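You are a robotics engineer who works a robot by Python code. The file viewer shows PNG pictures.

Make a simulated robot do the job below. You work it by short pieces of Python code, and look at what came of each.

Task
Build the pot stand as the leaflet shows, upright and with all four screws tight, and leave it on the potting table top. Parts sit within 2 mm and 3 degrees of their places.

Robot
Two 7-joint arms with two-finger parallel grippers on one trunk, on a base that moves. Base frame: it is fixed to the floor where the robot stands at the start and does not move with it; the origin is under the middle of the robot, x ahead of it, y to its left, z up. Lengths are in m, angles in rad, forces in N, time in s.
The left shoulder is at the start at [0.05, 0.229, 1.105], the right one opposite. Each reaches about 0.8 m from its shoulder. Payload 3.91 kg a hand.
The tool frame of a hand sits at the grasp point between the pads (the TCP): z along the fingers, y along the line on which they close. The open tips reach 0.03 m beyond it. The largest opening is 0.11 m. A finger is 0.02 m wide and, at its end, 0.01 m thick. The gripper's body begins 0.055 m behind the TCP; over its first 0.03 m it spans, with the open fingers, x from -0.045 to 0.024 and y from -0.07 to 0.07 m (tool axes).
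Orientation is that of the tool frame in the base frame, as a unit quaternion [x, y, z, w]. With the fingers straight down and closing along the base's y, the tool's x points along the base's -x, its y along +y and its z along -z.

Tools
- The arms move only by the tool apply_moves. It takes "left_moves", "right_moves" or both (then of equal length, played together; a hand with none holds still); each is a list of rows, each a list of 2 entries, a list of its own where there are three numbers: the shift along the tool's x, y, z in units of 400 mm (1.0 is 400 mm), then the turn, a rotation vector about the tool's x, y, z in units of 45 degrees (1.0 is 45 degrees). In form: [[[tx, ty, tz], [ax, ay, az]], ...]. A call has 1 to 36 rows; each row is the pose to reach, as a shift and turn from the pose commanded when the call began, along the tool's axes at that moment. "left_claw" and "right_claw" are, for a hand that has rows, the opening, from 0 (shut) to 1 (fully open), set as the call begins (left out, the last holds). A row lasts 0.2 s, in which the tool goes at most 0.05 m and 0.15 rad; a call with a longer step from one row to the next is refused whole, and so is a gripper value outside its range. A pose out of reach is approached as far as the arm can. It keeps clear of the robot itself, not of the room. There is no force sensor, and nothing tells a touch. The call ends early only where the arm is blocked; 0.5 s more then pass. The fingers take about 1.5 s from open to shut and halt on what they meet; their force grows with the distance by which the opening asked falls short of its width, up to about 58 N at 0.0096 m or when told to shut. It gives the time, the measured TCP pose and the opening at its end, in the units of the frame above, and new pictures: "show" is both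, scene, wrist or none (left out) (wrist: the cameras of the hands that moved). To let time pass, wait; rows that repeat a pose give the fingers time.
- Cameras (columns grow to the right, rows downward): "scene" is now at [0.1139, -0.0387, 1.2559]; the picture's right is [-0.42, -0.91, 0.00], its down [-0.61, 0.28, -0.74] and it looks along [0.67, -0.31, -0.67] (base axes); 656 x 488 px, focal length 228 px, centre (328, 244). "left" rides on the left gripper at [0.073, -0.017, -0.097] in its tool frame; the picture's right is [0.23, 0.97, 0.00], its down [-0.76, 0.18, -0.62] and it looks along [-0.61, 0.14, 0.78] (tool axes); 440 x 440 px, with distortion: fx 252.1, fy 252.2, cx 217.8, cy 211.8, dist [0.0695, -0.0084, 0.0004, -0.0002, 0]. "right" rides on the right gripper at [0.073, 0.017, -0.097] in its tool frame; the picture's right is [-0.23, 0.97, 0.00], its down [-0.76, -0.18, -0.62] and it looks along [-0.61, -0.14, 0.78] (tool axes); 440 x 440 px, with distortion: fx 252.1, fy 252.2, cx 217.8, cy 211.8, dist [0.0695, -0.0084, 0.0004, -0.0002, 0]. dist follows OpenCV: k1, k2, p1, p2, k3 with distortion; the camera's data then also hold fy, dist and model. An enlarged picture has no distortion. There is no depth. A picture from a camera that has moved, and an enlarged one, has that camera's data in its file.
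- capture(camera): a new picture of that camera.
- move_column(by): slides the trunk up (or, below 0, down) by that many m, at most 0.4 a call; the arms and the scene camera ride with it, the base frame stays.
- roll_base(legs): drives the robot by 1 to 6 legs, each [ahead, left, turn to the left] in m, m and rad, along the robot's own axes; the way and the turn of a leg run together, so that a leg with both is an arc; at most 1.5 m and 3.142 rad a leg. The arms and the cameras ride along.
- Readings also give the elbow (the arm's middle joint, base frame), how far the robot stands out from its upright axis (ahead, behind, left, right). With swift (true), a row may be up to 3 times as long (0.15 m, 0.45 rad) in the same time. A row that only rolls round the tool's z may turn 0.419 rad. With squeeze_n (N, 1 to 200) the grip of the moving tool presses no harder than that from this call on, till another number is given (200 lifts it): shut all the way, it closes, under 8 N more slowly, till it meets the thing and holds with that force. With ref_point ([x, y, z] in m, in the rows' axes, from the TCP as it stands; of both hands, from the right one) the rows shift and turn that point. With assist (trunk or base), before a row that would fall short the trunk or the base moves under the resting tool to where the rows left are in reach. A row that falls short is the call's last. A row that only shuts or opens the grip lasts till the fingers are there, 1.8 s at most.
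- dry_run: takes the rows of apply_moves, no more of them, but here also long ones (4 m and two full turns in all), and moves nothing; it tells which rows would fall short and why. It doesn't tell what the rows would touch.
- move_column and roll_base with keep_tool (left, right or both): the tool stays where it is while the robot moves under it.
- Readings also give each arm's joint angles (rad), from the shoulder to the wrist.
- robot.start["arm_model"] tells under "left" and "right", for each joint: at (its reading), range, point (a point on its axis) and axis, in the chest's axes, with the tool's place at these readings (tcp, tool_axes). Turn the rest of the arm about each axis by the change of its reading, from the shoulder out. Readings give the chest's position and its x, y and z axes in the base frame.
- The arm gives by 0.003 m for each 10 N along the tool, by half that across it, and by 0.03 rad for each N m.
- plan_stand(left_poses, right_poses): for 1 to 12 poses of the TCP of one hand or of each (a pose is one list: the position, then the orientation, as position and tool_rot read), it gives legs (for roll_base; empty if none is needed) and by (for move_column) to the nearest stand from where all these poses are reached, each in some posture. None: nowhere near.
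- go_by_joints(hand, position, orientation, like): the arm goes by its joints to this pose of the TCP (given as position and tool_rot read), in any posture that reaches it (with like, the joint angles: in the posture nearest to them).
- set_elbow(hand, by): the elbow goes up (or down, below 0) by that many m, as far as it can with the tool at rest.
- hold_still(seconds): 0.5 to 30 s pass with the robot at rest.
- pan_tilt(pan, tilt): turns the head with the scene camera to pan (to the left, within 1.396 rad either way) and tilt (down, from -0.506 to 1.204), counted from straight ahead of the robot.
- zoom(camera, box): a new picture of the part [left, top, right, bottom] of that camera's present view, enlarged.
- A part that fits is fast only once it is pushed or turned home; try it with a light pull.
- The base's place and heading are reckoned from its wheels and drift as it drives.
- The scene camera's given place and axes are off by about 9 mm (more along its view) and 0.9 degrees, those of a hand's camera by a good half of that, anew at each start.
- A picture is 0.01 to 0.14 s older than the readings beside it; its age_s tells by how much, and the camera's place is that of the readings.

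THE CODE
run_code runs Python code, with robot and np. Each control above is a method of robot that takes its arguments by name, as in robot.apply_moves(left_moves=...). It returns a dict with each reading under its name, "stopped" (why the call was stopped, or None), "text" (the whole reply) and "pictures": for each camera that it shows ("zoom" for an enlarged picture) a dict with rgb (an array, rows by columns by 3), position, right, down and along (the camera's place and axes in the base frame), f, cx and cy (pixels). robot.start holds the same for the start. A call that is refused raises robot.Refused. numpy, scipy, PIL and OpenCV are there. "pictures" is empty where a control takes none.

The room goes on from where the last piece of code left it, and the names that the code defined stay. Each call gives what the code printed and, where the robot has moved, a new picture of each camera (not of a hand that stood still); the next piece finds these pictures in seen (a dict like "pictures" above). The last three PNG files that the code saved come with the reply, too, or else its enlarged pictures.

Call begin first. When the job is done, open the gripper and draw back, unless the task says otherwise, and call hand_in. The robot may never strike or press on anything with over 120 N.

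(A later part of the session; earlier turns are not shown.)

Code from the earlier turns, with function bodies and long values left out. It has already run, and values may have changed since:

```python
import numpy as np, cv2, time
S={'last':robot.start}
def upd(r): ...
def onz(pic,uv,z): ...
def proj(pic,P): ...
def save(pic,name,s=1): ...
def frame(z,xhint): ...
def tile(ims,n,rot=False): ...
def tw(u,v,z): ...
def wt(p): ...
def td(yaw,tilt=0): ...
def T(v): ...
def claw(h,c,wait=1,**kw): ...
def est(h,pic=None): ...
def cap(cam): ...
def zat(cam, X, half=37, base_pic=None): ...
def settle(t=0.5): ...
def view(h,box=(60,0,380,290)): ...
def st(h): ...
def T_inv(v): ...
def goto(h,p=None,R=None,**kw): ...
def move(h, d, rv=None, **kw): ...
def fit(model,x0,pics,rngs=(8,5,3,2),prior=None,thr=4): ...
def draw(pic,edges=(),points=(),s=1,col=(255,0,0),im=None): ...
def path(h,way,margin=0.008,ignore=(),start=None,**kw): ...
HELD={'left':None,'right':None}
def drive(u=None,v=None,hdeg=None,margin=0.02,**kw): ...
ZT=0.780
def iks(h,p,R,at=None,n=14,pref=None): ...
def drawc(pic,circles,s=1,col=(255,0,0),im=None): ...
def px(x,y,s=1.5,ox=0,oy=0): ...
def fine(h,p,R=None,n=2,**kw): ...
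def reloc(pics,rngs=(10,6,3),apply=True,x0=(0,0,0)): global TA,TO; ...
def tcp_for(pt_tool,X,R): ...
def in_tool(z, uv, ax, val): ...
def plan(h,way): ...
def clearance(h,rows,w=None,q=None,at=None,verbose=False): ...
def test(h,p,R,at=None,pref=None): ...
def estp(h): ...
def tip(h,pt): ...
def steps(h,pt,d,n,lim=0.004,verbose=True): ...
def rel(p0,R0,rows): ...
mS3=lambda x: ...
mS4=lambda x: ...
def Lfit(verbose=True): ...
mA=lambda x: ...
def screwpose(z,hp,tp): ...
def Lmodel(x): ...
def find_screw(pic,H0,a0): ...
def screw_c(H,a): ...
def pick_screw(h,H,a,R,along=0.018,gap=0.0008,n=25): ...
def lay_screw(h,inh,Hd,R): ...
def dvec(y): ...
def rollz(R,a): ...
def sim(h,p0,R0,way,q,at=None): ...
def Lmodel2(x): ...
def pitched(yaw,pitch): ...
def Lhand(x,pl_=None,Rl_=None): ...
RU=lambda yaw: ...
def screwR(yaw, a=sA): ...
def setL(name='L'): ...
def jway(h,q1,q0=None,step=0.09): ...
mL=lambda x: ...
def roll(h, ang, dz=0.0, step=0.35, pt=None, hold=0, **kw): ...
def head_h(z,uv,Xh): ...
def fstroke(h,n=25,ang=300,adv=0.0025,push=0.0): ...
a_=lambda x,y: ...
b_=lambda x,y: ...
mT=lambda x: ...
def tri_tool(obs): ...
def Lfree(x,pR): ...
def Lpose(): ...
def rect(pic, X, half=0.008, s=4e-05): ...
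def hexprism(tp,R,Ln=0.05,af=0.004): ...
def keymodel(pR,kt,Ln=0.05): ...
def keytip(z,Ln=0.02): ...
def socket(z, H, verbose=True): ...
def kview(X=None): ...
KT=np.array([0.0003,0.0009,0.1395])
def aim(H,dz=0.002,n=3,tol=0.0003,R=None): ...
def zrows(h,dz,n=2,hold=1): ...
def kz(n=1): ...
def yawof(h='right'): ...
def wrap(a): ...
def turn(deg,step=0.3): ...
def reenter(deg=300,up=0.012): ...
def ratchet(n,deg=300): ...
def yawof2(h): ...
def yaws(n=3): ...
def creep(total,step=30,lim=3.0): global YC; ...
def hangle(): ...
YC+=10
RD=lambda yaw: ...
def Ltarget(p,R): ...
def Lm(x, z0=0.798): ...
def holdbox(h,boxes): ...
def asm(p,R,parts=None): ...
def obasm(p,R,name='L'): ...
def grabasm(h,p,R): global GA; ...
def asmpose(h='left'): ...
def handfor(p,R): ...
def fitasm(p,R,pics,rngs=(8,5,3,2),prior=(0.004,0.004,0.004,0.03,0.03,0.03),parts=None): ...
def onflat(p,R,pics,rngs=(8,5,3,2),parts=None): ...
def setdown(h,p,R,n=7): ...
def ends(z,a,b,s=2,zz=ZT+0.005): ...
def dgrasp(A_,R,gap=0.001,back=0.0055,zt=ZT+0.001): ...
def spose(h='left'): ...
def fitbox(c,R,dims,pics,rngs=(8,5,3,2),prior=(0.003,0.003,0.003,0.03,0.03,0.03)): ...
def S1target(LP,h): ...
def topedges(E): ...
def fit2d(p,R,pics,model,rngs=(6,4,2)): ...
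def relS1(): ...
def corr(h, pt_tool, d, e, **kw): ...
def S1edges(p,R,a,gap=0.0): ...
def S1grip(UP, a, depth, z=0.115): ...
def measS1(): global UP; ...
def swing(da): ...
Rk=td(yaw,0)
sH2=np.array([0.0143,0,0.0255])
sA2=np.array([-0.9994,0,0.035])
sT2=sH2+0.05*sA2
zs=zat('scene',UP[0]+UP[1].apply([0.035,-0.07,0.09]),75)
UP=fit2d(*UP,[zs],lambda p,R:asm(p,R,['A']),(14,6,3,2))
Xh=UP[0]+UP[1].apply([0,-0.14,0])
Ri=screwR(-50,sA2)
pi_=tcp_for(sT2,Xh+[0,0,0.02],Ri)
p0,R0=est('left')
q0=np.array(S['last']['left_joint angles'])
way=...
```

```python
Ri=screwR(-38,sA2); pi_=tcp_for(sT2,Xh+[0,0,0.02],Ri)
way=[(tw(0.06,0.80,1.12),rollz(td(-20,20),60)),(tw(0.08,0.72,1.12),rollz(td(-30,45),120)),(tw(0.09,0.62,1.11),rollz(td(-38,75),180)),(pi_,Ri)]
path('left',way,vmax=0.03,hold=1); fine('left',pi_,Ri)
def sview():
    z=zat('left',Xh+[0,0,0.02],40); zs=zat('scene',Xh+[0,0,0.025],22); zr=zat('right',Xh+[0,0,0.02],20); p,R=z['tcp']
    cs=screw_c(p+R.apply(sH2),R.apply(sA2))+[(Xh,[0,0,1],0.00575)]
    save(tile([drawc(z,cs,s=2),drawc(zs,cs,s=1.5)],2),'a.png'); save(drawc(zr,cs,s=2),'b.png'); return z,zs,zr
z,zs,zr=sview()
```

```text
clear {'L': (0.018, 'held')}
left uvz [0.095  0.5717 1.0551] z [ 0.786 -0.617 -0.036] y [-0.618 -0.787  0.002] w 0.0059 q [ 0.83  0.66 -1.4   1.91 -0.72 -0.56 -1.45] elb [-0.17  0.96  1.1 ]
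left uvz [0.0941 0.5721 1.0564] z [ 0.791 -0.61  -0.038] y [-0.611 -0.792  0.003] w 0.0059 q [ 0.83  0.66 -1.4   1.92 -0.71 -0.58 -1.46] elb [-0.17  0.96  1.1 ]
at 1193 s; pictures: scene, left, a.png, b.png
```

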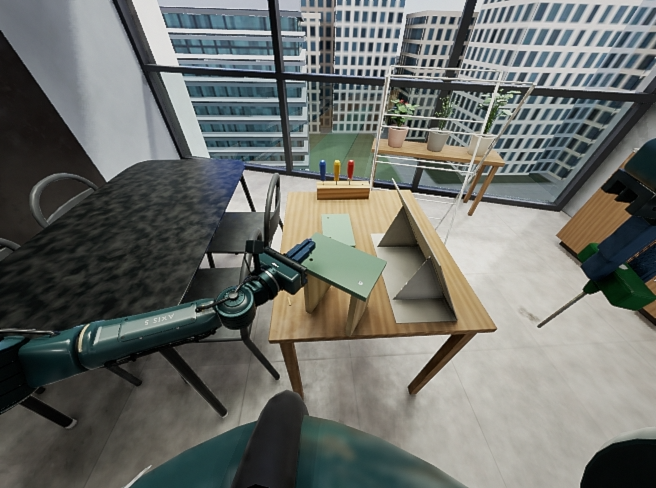

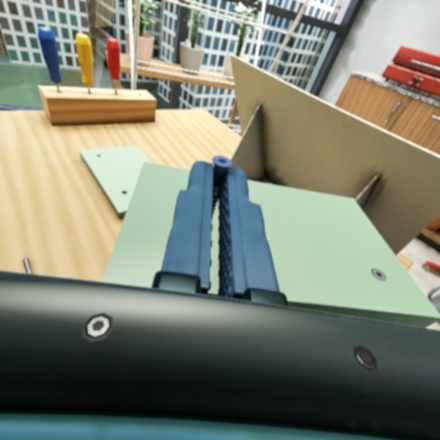

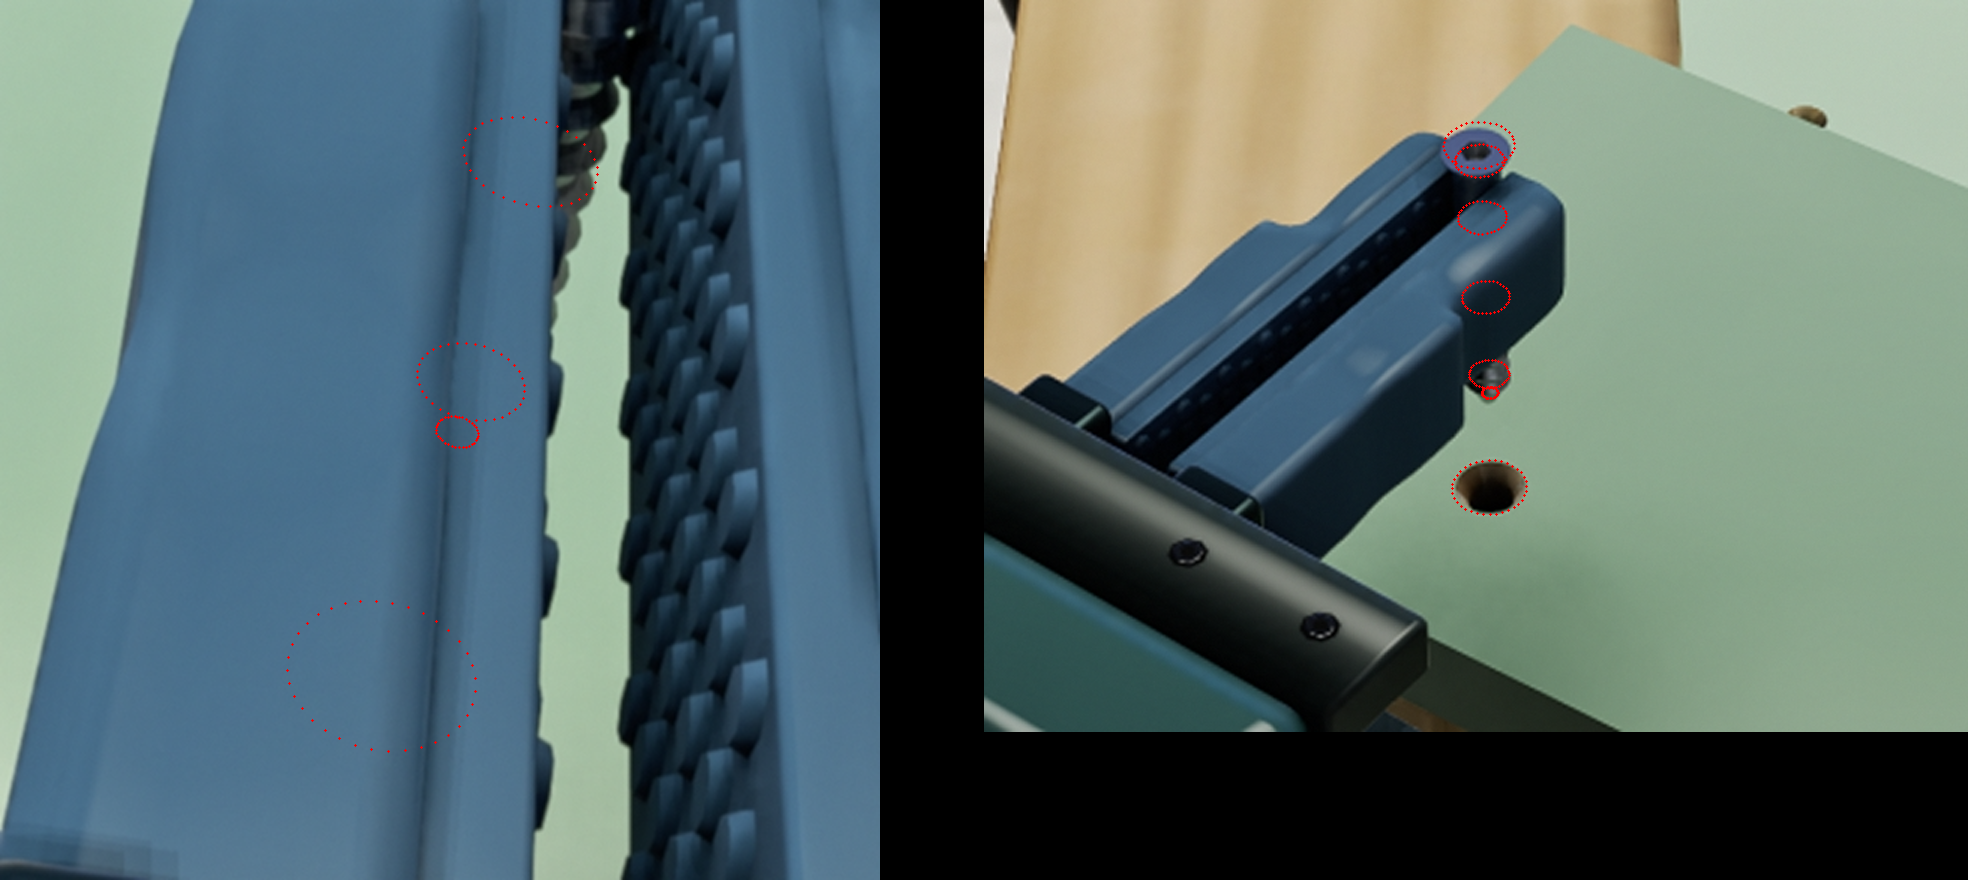

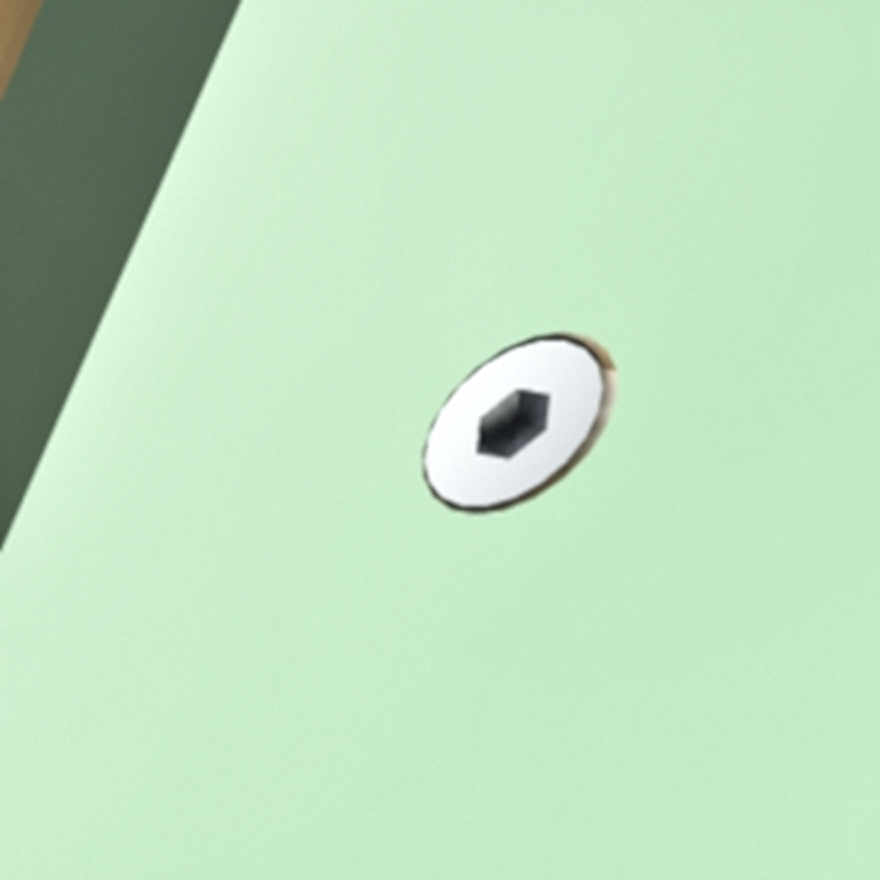

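```python
sH2=sH2+[-0.0004,0,-0.0007]; sT2=sH2+0.05*sA2
fine('left',tcp_for(sT2,Xh+[0,0,0.004],Ri),Ri,ignore=('L',))
dev=steps('left',sT2,[0,0,-0.003],9,lim=0.0022)
zs=zat('scene',Xh+[0,0,0.02],22); save(zs,'a.png',1.5)
```

```text
left uvz [0.0958 0.5728 1.0393] z [ 0.786 -0.617 -0.032] y [-0.617 -0.787 -0.003] w 0.0059 q [ 0.78  0.65 -1.38  1.87 -0.8  -0.54 -1.41] elb [-0.18  0.96  1.09]
0 [0.1163 0.5575 0.9999] dev mm [-0.1  0.3  0.3]
1 [0.1159 0.5567 0.9979] dev mm [-0.5 -0.5  1.3]
2 [0.1155 0.5574 0.9947] dev mm [-0.9  0.2  1.1]
3 [0.1159 0.557  0.9914] dev mm [-0.5 -0.1  0.8]
4 [0.1164 0.5567 0.9874] dev mm [ 0.  -0.5 -0.2]
5 [0.1159 0.5571 0.9856] dev mm [-0.5 -0.1  1. ]
6 [0.1156 0.557  0.9825] dev mm [-0.8 -0.1  0.9]
7 [0.1159 0.5569 0.9795] dev mm [-0.5 -0.2  0.9]
8 [0.1155 0.5571 0.9767] dev mm [-0.9 -0.1  1.1]
at 1199 s; pictures: scene, left, a.png
```

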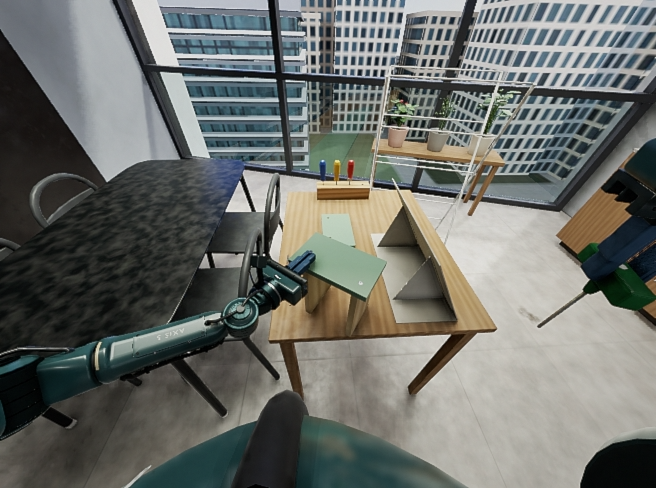

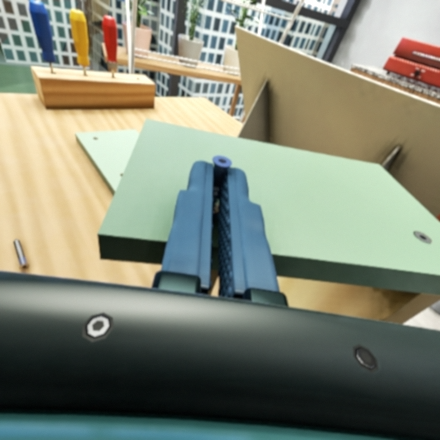

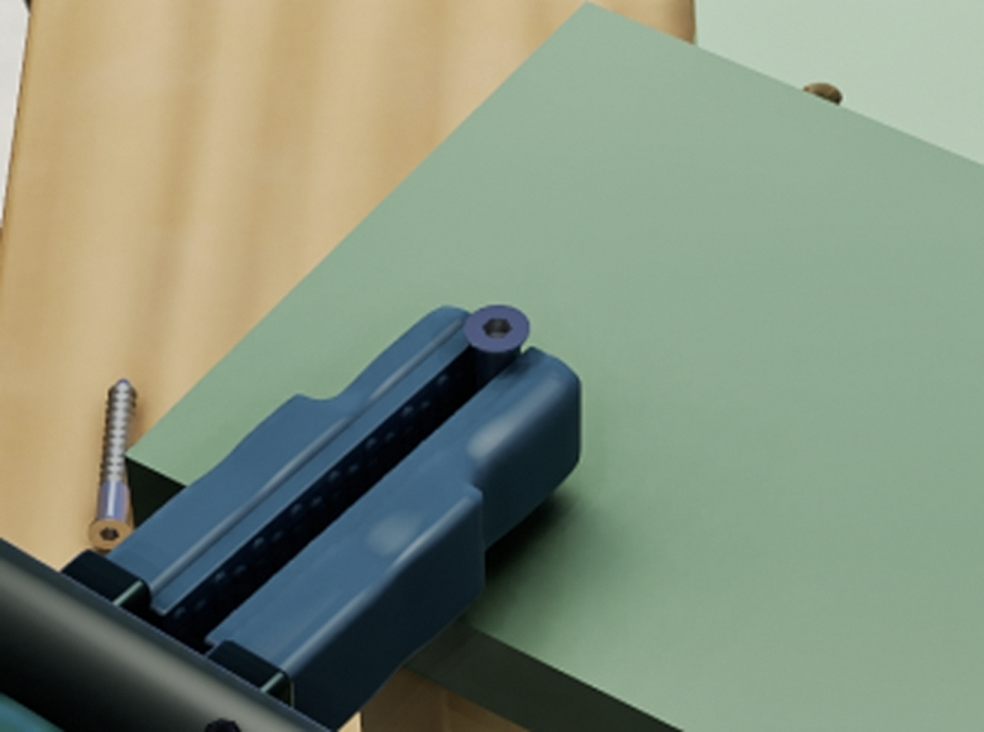

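```python
claw('left',0.2,2); HELD['left']=np.zeros((0,4))
p,R=est('left'); goto('left',p-R.apply([0,0,0.10])+[0,0,0.004],ignore=('L',),vmax=0.025,quiet=True,claw=0.4)
zs=zat('scene',UP[0]+UP[1].apply([0.035,-0.07,0.05]),62); UP=fit2d(*UP,[zs],lambda p,R:asm(p,R,['A']),(8,4,2)); obasm(*UP)
pg,_=S1grip(UP,0,0.025,0.095); Rg=frame(UP[1].apply([1,0,0]),[0,0,1])
way=[(pg-Rg.apply([0,0,0.085]),Rg)]; plan('left',way+[(pg,Rg)])
path('left',way,vmax=0.03,hold=1)
z=view('left',(100,0,440,290)); x=fit(lambda x:S1edges(UP[0]+T([x[0],x[1],0]),UP[1],0),[0,0],[z],rngs=(8,5,3),prior=[0.002,0.002]); print(x)
pg=pg+T([x[0],x[1],0])
goto('left',pg,Rg,vmax=0.015,hold=1,quiet=True,ignore=('L',)); fine('left',pg,Rg,ignore=('L',))
claw('left',0.22,2,squeeze_n=200); claw('left',0.0,2); settle(0.5); st('left')
Xh=UP[0]+UP[1].apply([0,-0.14,0]); zs=zat('scene',Xh+[0,0,0.02],16); save(zs,'a.png',1.5)
```

```text
n 197 med px 0.16
fit2d [ 0.2 -0.1] 0.01
  end q [ 0.59  0.41 -1.38  1.35 -1.55 -0.57 -0.79] min margin 0.45 elb [-0.2   0.89  1.03]
every row is in reach {'L': (0.01, 'finger')}
clear {'L': (0.034, 'finger')}
left uvz [0.0411 0.6087 0.9035] z [ 0.823 -0.568  0.002] y [-0.568 -0.823  0.001] w 0.0437 q [ 0.47  0.63 -1.4   1.62 -1.55 -0.66 -0.85] elb [-0.24  0.96  1.04]
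n 95 med px 0.17
[ 0.0009 -0.0003]
left uvz [0.111  0.5589 0.9035] z [ 0.822 -0.569  0.006] y [-0.569 -0.823 -0.003] w 0.0437 q [ 0.59  0.41 -1.38  1.35 -1.56 -0.58 -0.78] elb [-0.2   0.9   1.03]
left uvz [0.1114 0.5591 0.9038] z [ 0.826 -0.564  0.007] y [-0.564 -0.826 -0.001] w 0.0178 q [ 0.59  0.41 -1.38  1.35 -1.56 -0.58 -0.78] elb [-0.2   0.9   1.03]
at 1208 s; pictures: scene, left, a.png
```

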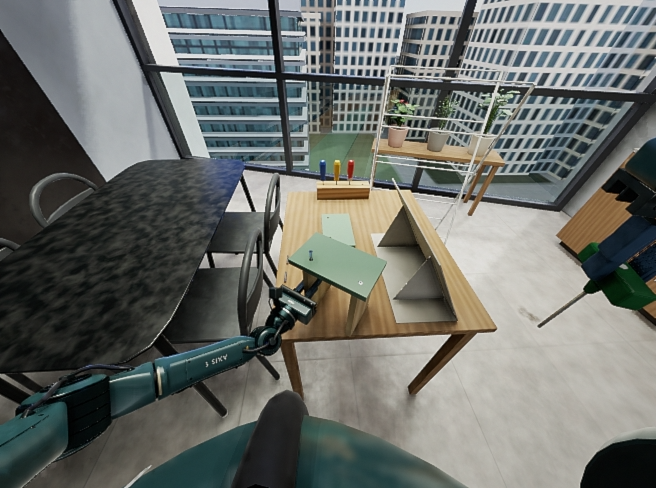

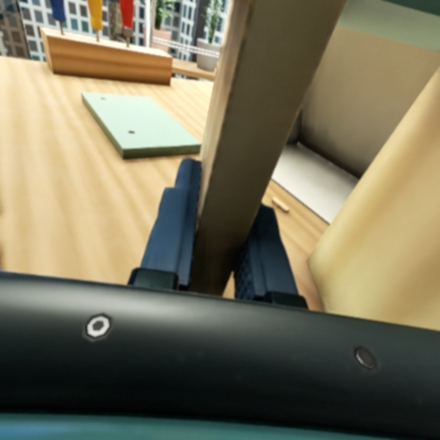

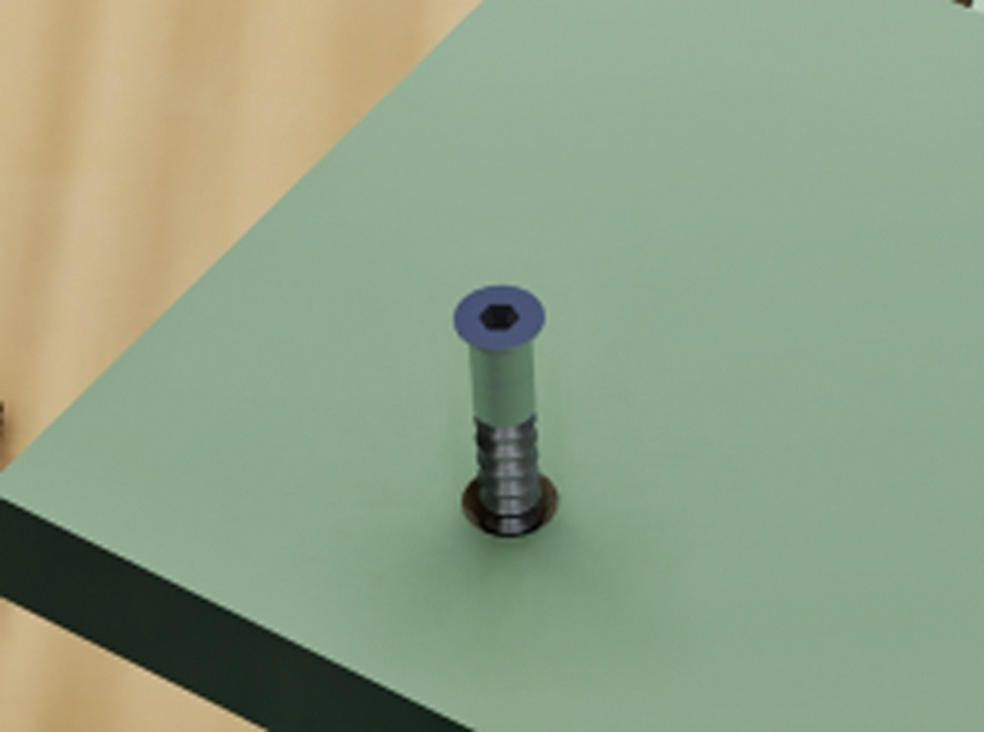

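```python
Xs=onz(zs,px(510,503),Xh[2]); hh=head_h(zs,px(499,317),Xs); H=onz(zs,px(499,317),Xs[2]+hh); print(wt(Xh),wt(Xs),hh,wt(H))
H,an,sc=socket(zs,H)
RK=td(an if an<45 else an-60,0); pk=tcp_for(KT,H+[0,0,0.03],RK)
way=[(tw(0.0,0.42,1.26),td(15,0)),(pk,RK)]; plan('right',way); path('right',way,vmax=0.04,hold=1)
def keycal():
    global KT
    out=[]
    for k in range(4):
        z=zat('scene',tip('right',KT)+[0,0,0.004],14); tk,dx,E=keytip(z); R=estp('right')[1]; out.append((dx,T_inv(R.apply([1,0,0]))[:2],T_inv(R.apply([0,1,0]))[:2]))
        if k<3: roll('right',np.pi/2,step=0.4,pt=KT,hold=1)
    roll('right',-1.5*np.pi,step=0.4,pt=KT,hold=1)
    A=np.concatenate([np.c_[np.c_[o[1],o[2]],np.eye(2)] for o in out]);b=np.concatenate([o[0] for o in out]);s=np.linalg.lstsq(A,b,rcond=None)[0]
    print('dx',(b*1e3).round(1),'tool xy, common uv',(s*1e3).round(2)); KT=KT+[s[0],s[1],0]; return s
s=keycal(); print(KT); st('right')
```

```text
[0.1151 0.5568 0.9988] [0.1149 0.5568 0.9988] 0.029484079392894214 [0.1149 0.5571 1.0283]
socket [0.1149 0.5571 1.0283] angle 26 score 0.98
  end q [ 1.97  0.08 -1.86  1.08 -1.1   1.54 -2.66] min margin 0.06 elb [-0.08  0.33  1.39]
every row is in reach {'L': (0.054, 'held')}
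clear {'L': (0.054, 'held')}
right uvz [0.1163 0.557  1.1972] z [-0.001 -0.    -1.   ] y [-0.44   0.898  0.   ] w 0.021 q [ 1.96  0.08 -1.85  1.08 -1.12  1.55 -2.66] elb [-0.07  0.32  1.38]
dx [-1.6 -0.2 -0.8 -0.1 -2.2  1.3  0.2  1.1] tool xy, common uv [-0.15 -0.73 -1.09  0.54]
[0.0002 0.0002 0.1395]
right uvz [0.1155 0.5567 1.1975] z [-0.002  0.    -1.   ] y [-0.438  0.899  0.001] w 0.021 q [ 1.87  0.09 -1.69  1.08 -1.26  1.63 -2.62] elb [-0.07  0.32  1.36]
at 1218 s; pictures: scene, right, left, 2491_zoom.png, 2497_zoom.png, 2503_zoom.png
```

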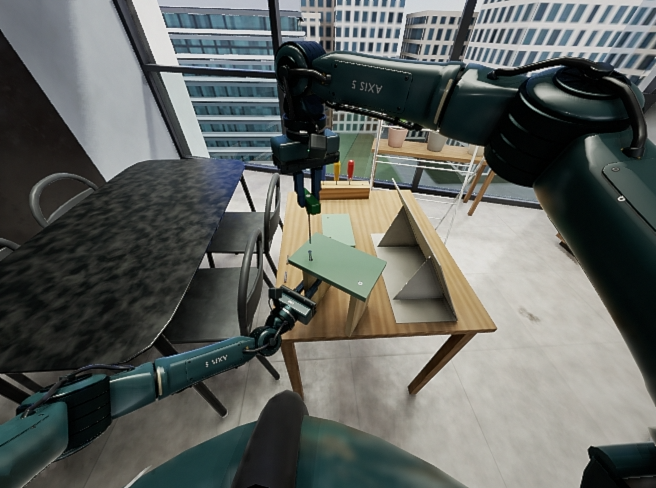

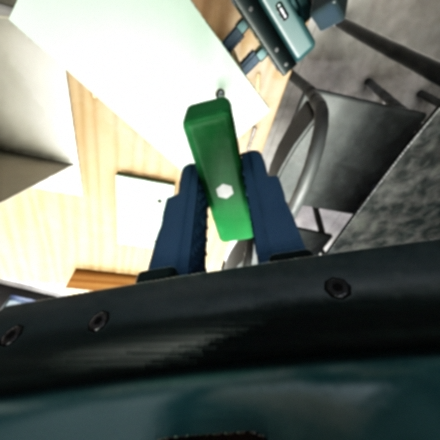

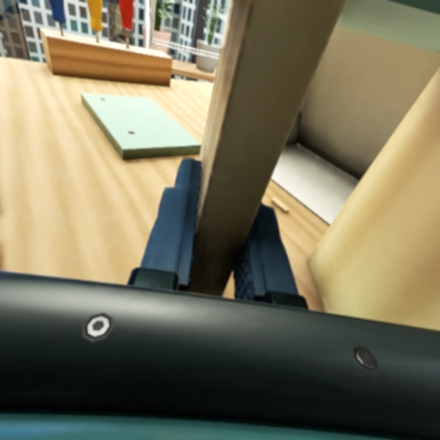

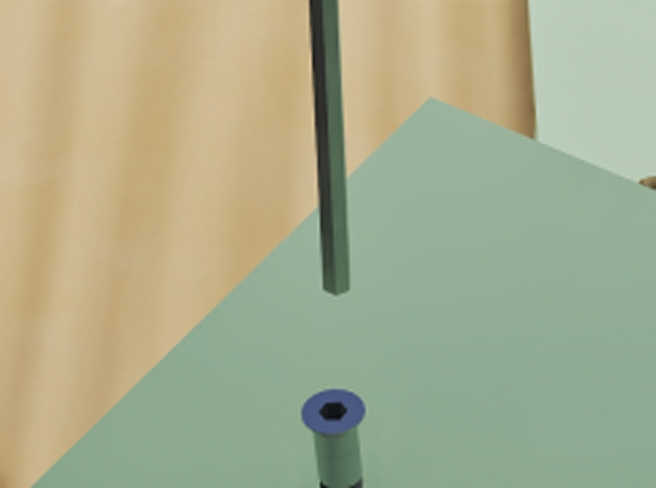

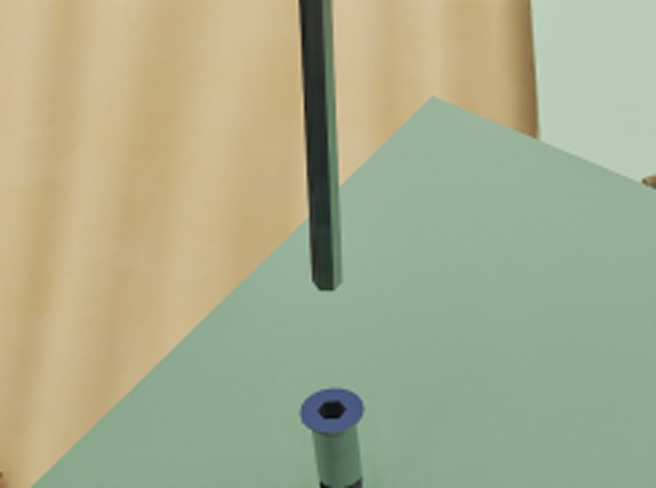

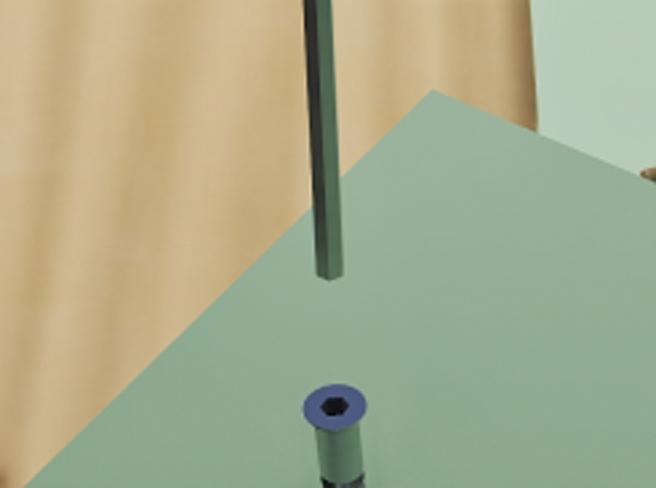

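```python
KOFF=np.array([0.001,-0.0005,0])
def engage(H,an,tries=5):
    global YC
    RK=td(an if an<40 else an-60,0); YC=an if an<40 else an-60
    fine('right',tcp_for(KT,H+T(KOFF)+[0,0,0.003],RK),RK,margin=-1)
    for t in range(tries):
        for i in range(2):
            z=zat('scene',H+[0,0,0.002],14); tk,dx,E=keytip(z); d=T_inv(H+[0,0,0.003]-tk); print('  aim',(d*1e3).round(1))
            if np.abs(d[:2]).max()<0.0004: break
            move('right',[d[0]*0.6,d[1]*0.8,0],quiet=True,hold=1,margin=-1)
        dz=kz()[2]-H[2]+0.006
        zrows('right',dz,4); k=kz(); print('tip',k,'depth %.1f'%((H[2]-k[2])*1e3))
        if H[2]-k[2]>0.0019: return True
        zrows('right',-0.009); move('right',[[0.0007,0,0],[-0.0014,0,0],[0.0007,0,0]][t%3],quiet=True,hold=1,margin=-1)
    return False
z=zat('scene',H,14); H,an,sc=socket(z,H)
ok=engage(H,an); save(kview(H),'a.png',1.5)
```

```text
socket [0.1151 0.5595 1.0283] angle 36 score 0.98
right uvz [0.1165 0.5588 1.1703] z [-0.002 -0.002 -1.   ] y [-0.589  0.808 -0.   ] w 0.021 q [ 1.82  0.1  -1.7   1.11 -1.3   1.6  -2.78] elb [-0.07  0.32  1.35]
  aim [1.4 0.5 0.3]
  aim [0.7 0.5 0.3]
tip [0.1178 0.5592 1.0252] depth 3.1
at 1222 s; pictures: scene, right, a.png
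```

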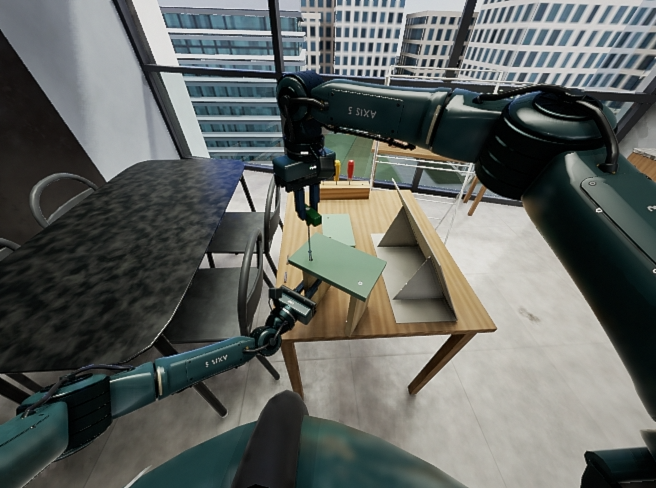

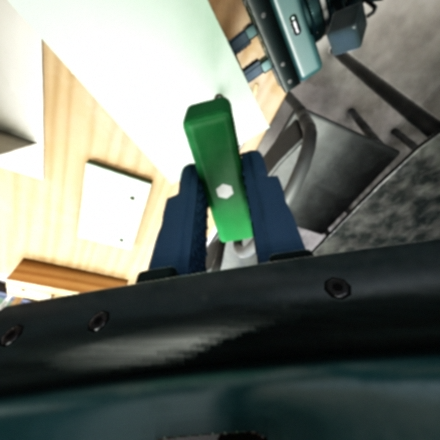

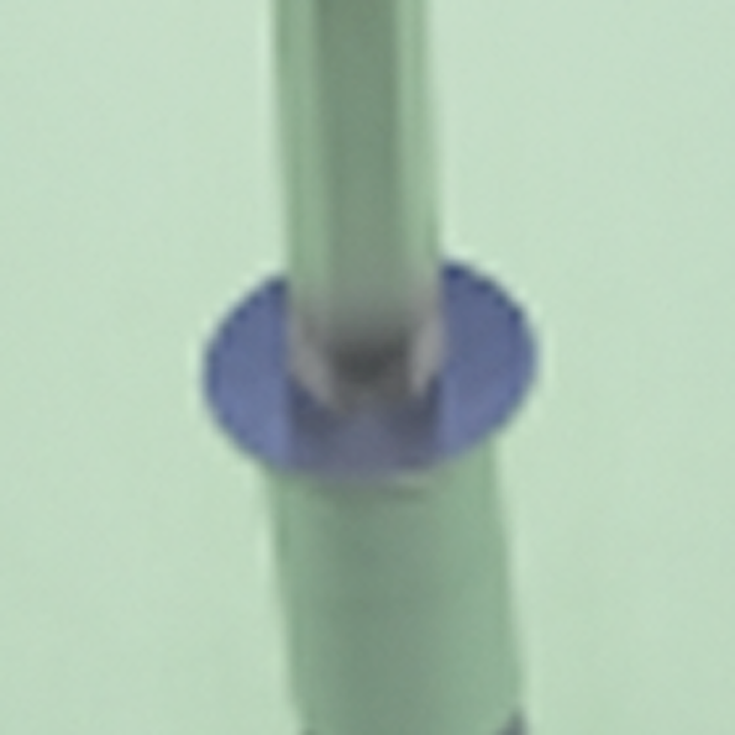

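```python
move('right',[-0.0012,-0.0027,0],quiet=True,hold=1,margin=-1); print(kz())
z=zat('scene',Xs+[0,0,0.02],14); k=tip('right',KT)
save(drawc(z,[(Xs,[0,0,1],0.00575),(np.r_[Xs[:2],k[2]+0.003],[0,0,1],0.005)],s=2),'a.png')
```

```text
[0.1162 0.5569 1.0258]
at 1223 s; pictures: scene, a.png
```

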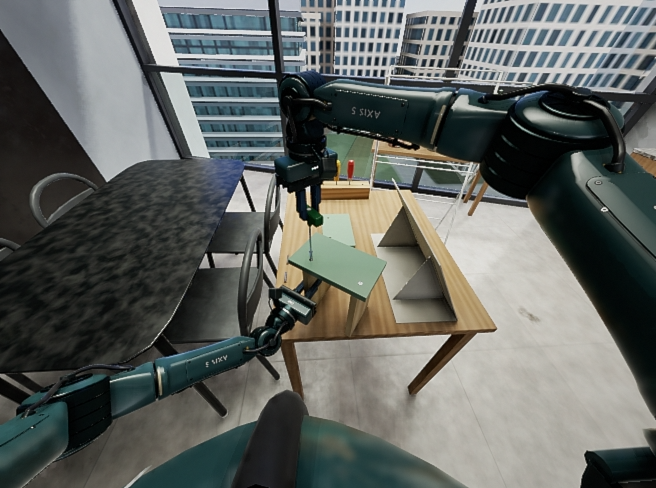

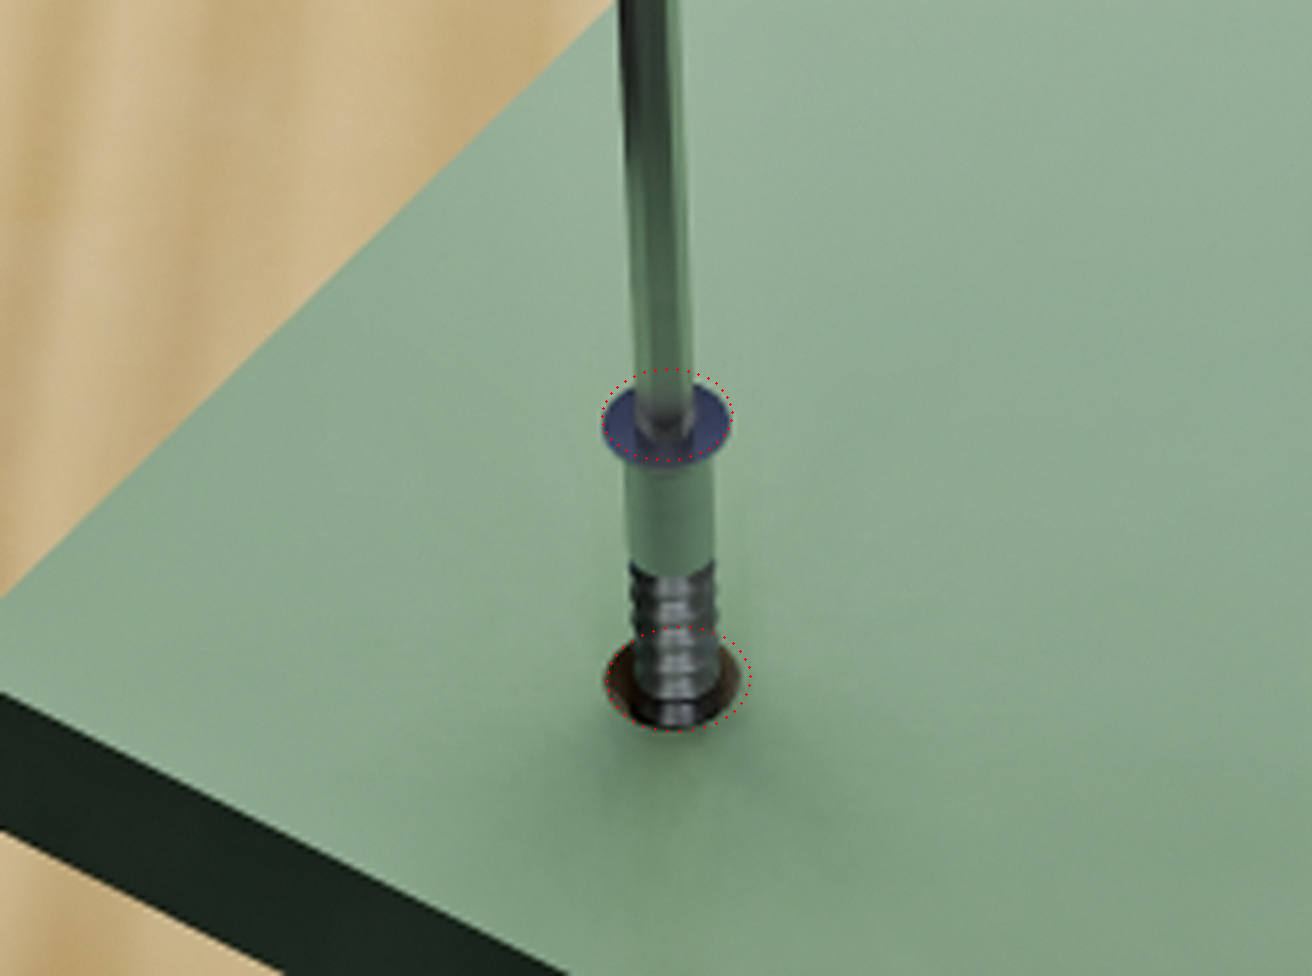

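```python
zrows('right',0.001,1); turn(10); YC-=10
ok=ratchet(2); print(ok); save(kview(tip('right',KT)+[0,0,0.003]),'a.png',1.5)
```

```text
0 tip [0.1159 0.5566 1.0227] adv 3.3 lag 0.1 q7 2.477 left [0.1117 0.5595 0.9028] -34.8 re 1.0
1 tip [0.1156 0.5561 1.0203] adv 3.3 lag 0.3 q7 2.487 left [0.1114 0.5594 0.9036] -34.8 re 2.9
NOT IN
False
at 1243 s; pictures: scene, right, left, a.png
```

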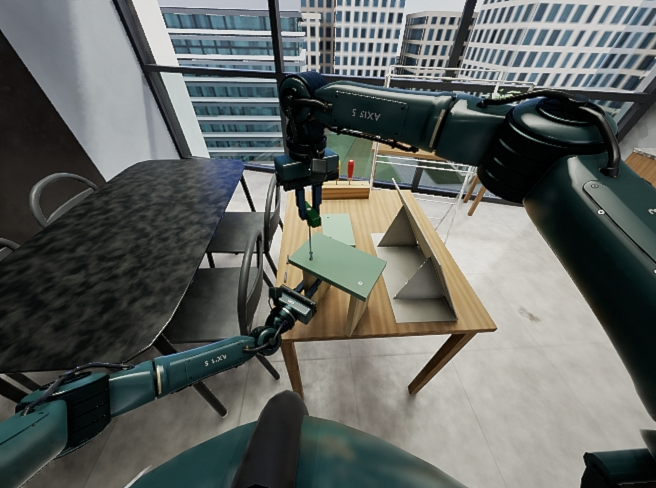

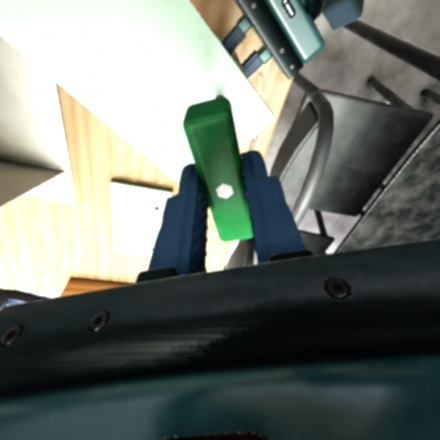

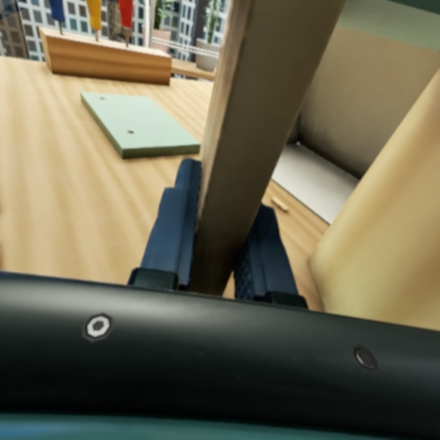

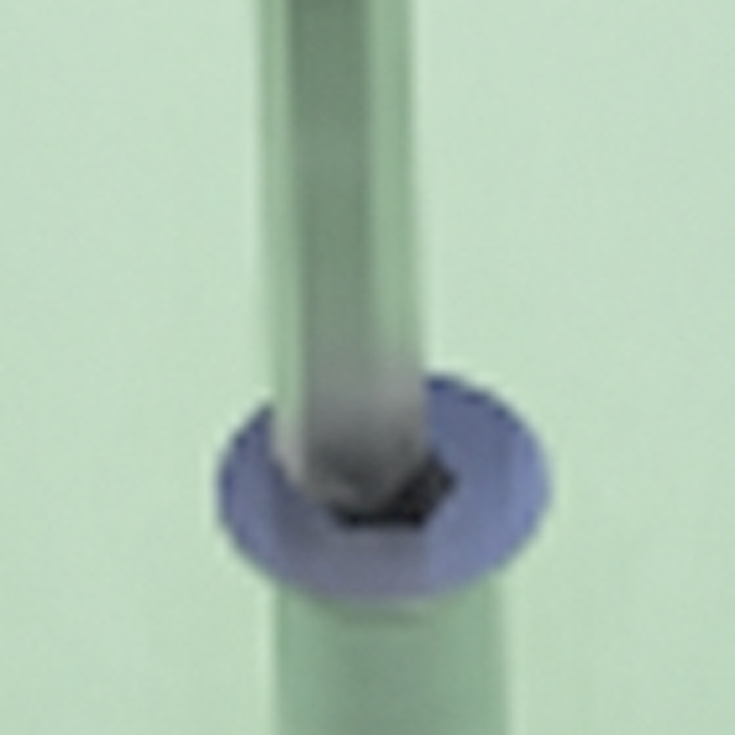

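```python
def recover():
    # the key rests on the head's face: measure tip and socket in one plane, with one camera pose
    k=tip('right',KT); c=proj(cap('scene'),k); z1=zat('scene',c,14); tk,dx,E=keytip(z1,0.012)
    zrows('right',-0.014); z2=zat('scene',c,14); z2={**z1,'rgb':z2['rgb']}; z2.pop('_f',None)
    C,an,sc=socket(z2,tk); d=T_inv(C-tk); ka=yawof()%60; da=(an-ka+30)%60-30; print('  recover d',(d*1e3).round(1),'angle diff %.0f'%da)
    if sc<0.7 or np.abs(d).max()>0.004: return None
    move('right',[d[0],d[1],0],quiet=True,hold=1,margin=-1); zrows('right',0.014,4)
    return k[2]-kz()[2]
def reenter2(deg=300):
    z0=kz()[2]; e=reenter(deg); n=0
    while e>0.0014 and n<3:
        if recover() is None: break
        e=kz()[2]-z0; n+=1
    return e
def ratchet(n,deg=300):
    for i in range(n):
        z0=kz(); lag,r=turn(deg); z1=kz(); ly=yawof2('left')
        print(i,'tip',z1,'adv %.1f'%((z0[2]-z1[2])*1e3),'lag %.1f'%lag,'q7',S['last']['right_joint angles'][6],'left',round(ly,1),end=' ')
        if r['stopped'] or lag>3 or z0[2]-z1[2]<0.001*deg/300: print('STOP');return False
        e=reenter2(deg); print('re %.1f'%(e*1e3))
        if e>0.0014: print('NOT IN');return False
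    return True
g=recover(); print(g,kz())
if g and g>0.0018: ok=ratchet(7); print(ok)
z=zat('scene',tip('right',KT),16); save(z,'a.png',1.5)
```

```text
socket [0.1144 0.5567 1.0232] angle 30 score 0.90
  recover d [ 0.1 -1.   0. ] angle diff 4
0.003013662251343474 [0.1165 0.5565 1.0202]
0 tip [0.1157 0.5566 1.0181] adv 2.1 lag 0.5 q7 2.498 left -35.0 re 0.5
1 tip [0.1157 0.5563 1.0147] adv 3.9 lag 0.6 q7 2.503 left -35.1 socket [0.1164 0.5566 1.0163] angle 32 score 0.92
  recover d [-0.1 -0.4  0. ] angle diff 6
socket [0.1138 0.5567 1.0192] angle 32 score 0.90
  recover d [-1.2  0.6  0. ] angle diff 6
re 1.0
2 tip [0.116  0.5557 1.0132] adv 2.6 lag 0.2 q7 2.527 left -35.3 re 0.7
3 tip [0.1155 0.5561 1.0103] adv 3.6 lag 0.1 q7 2.529 left -35.5 re 0.4
4 tip [0.1152 0.5573 1.0078] adv 2.9 lag 0.8 q7 2.548 left -35.6 re 0.5
5 tip [0.116  0.5562 1.0056] adv 2.7 lag 1.2 q7 2.55 left -35.7 re 0.6
6 tip [0.1161 0.5562 1.003 ] adv 3.2 lag 0.8 q7 2.562 left -35.9 re 0.7
True
at 1318 s; pictures: scene, right, a.png
```

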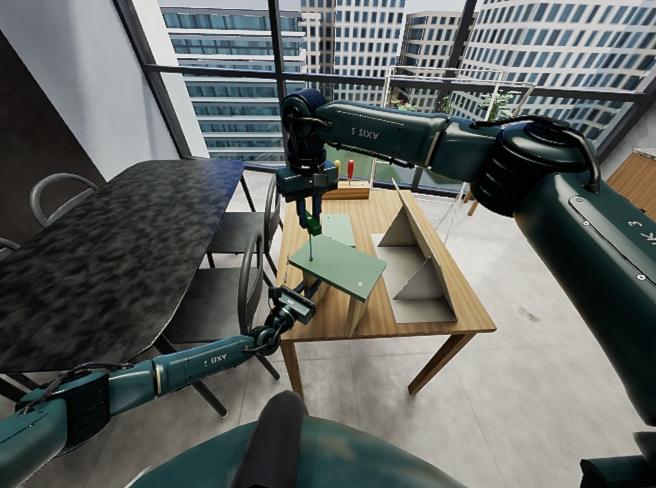

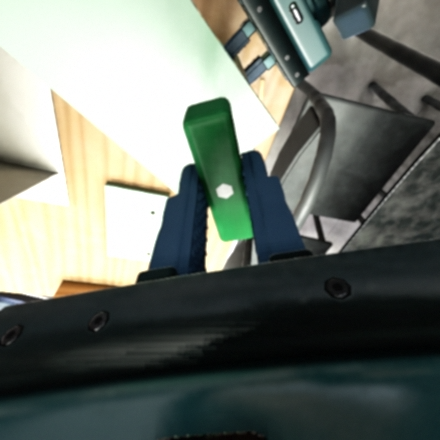

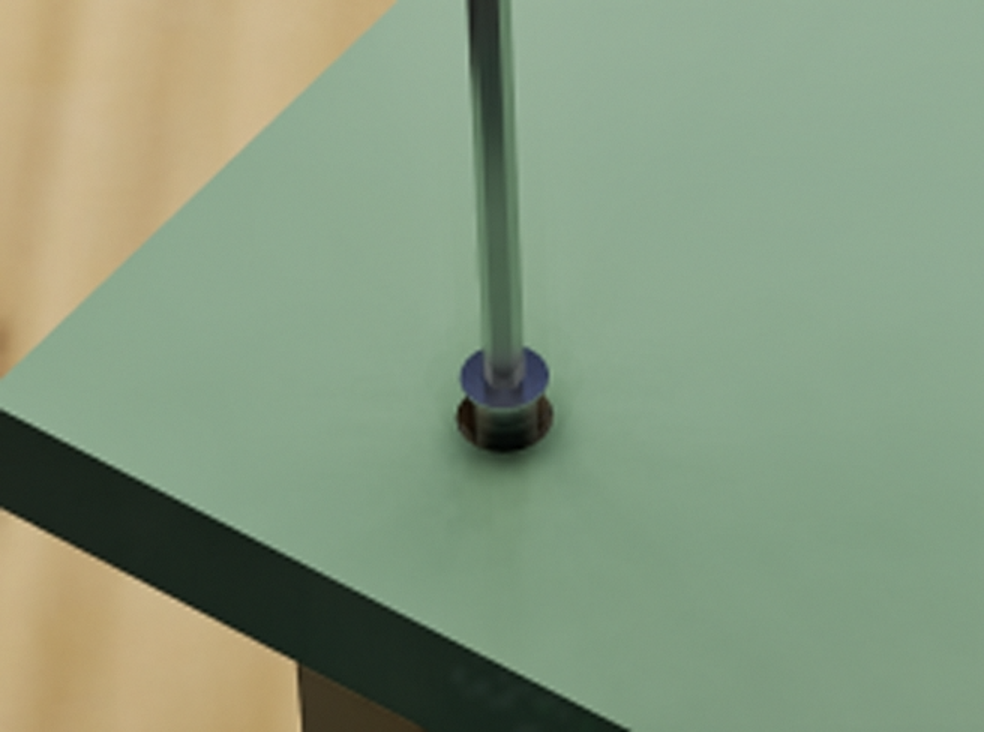

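```python
def tighten():
    # creep until the torque jumps, then add small steps until the grip starts to give
    global YC
    y0=YC
    for rnd in range(3):
        d,hit=creep(300,20,lim=3.2)
        if hit: break
        e=reenter2(300); YC+=300; print('re %.1f'%(e*1e3))
        if e>0.0014: return None
    if not hit: return None
    w0=0.0211
    for i in range(6):
        if S['last']['right_grip_width']>w0+0.0006: break
        r=roll('right',np.radians(3),step=0.2,pt=KT,hold=2); YC-=3; d+=3; print(np.round(hangle(),2),r['right_grip_width'],r['left_grip_width'],kz())
    return d
ok=ratchet(2)
if ok:
    print('lag at start',wrap(yawof()-YC)); d=tighten(); print(d)
save(tile([kview(tip('right',KT)+[0,0,0.003]),cap('right')],2),'a.png',1.5)
```

```text
0 tip [0.1157 0.5563 1.0008] adv 2.9 lag 1.0 q7 2.566 left -35.9 re 0.6
1 tip [0.1154 0.5569 0.9994] adv 1.9 lag 1.4 q7 2.571 left -36.0 re 0.1
lag at start 0.9369195927676799
20 lag 2.0 left -35.9 tip z 0.9991062869487748 w 0.021 0.0177
40 lag 2.3 left -36.0 tip z 0.9990660347592241 w 0.021 0.0177
60 lag 2.2 left -36.0 tip z 0.9989056322640999 w 0.021 0.0177
80 lag 1.8 left -36.0 tip z 0.9987500495756689 w 0.021 0.0177
100 lag 2.0 left -36.1 tip z 0.9986261891166905 w 0.021 0.0177
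120 lag 2.0 left -36.0 tip z 0.9970890492800698 w 0.021 0.0177
140 lag 2.0 left -36.1 tip z 0.997055507424607 w 0.0211 0.0177
160 lag 2.0 left -36.0 tip z 0.9978128949901911 w 0.0211 0.0177
180 lag 2.1 left -36.2 tip z 0.9974128246514748 w 0.0211 0.0178
200 lag 2.3 left -36.3 tip z 0.9973667880286683 w 0.0211 0.0178
220 lag 2.1 left -36.3 tip z 0.9974655537955721 w 0.0211 0.0178
240 lag 3.9 left -37.3 tip z 0.9973789591703226 w 0.0211 0.0178
[  4.1  -37.53] 0.0214 0.0178 [0.1145 0.5565 0.9971]
[  4.04 -37.77] 0.022 0.0178 [0.1146 0.5559 0.9968]
246
at 1348 s; pictures: scene, right, left, a.png
```

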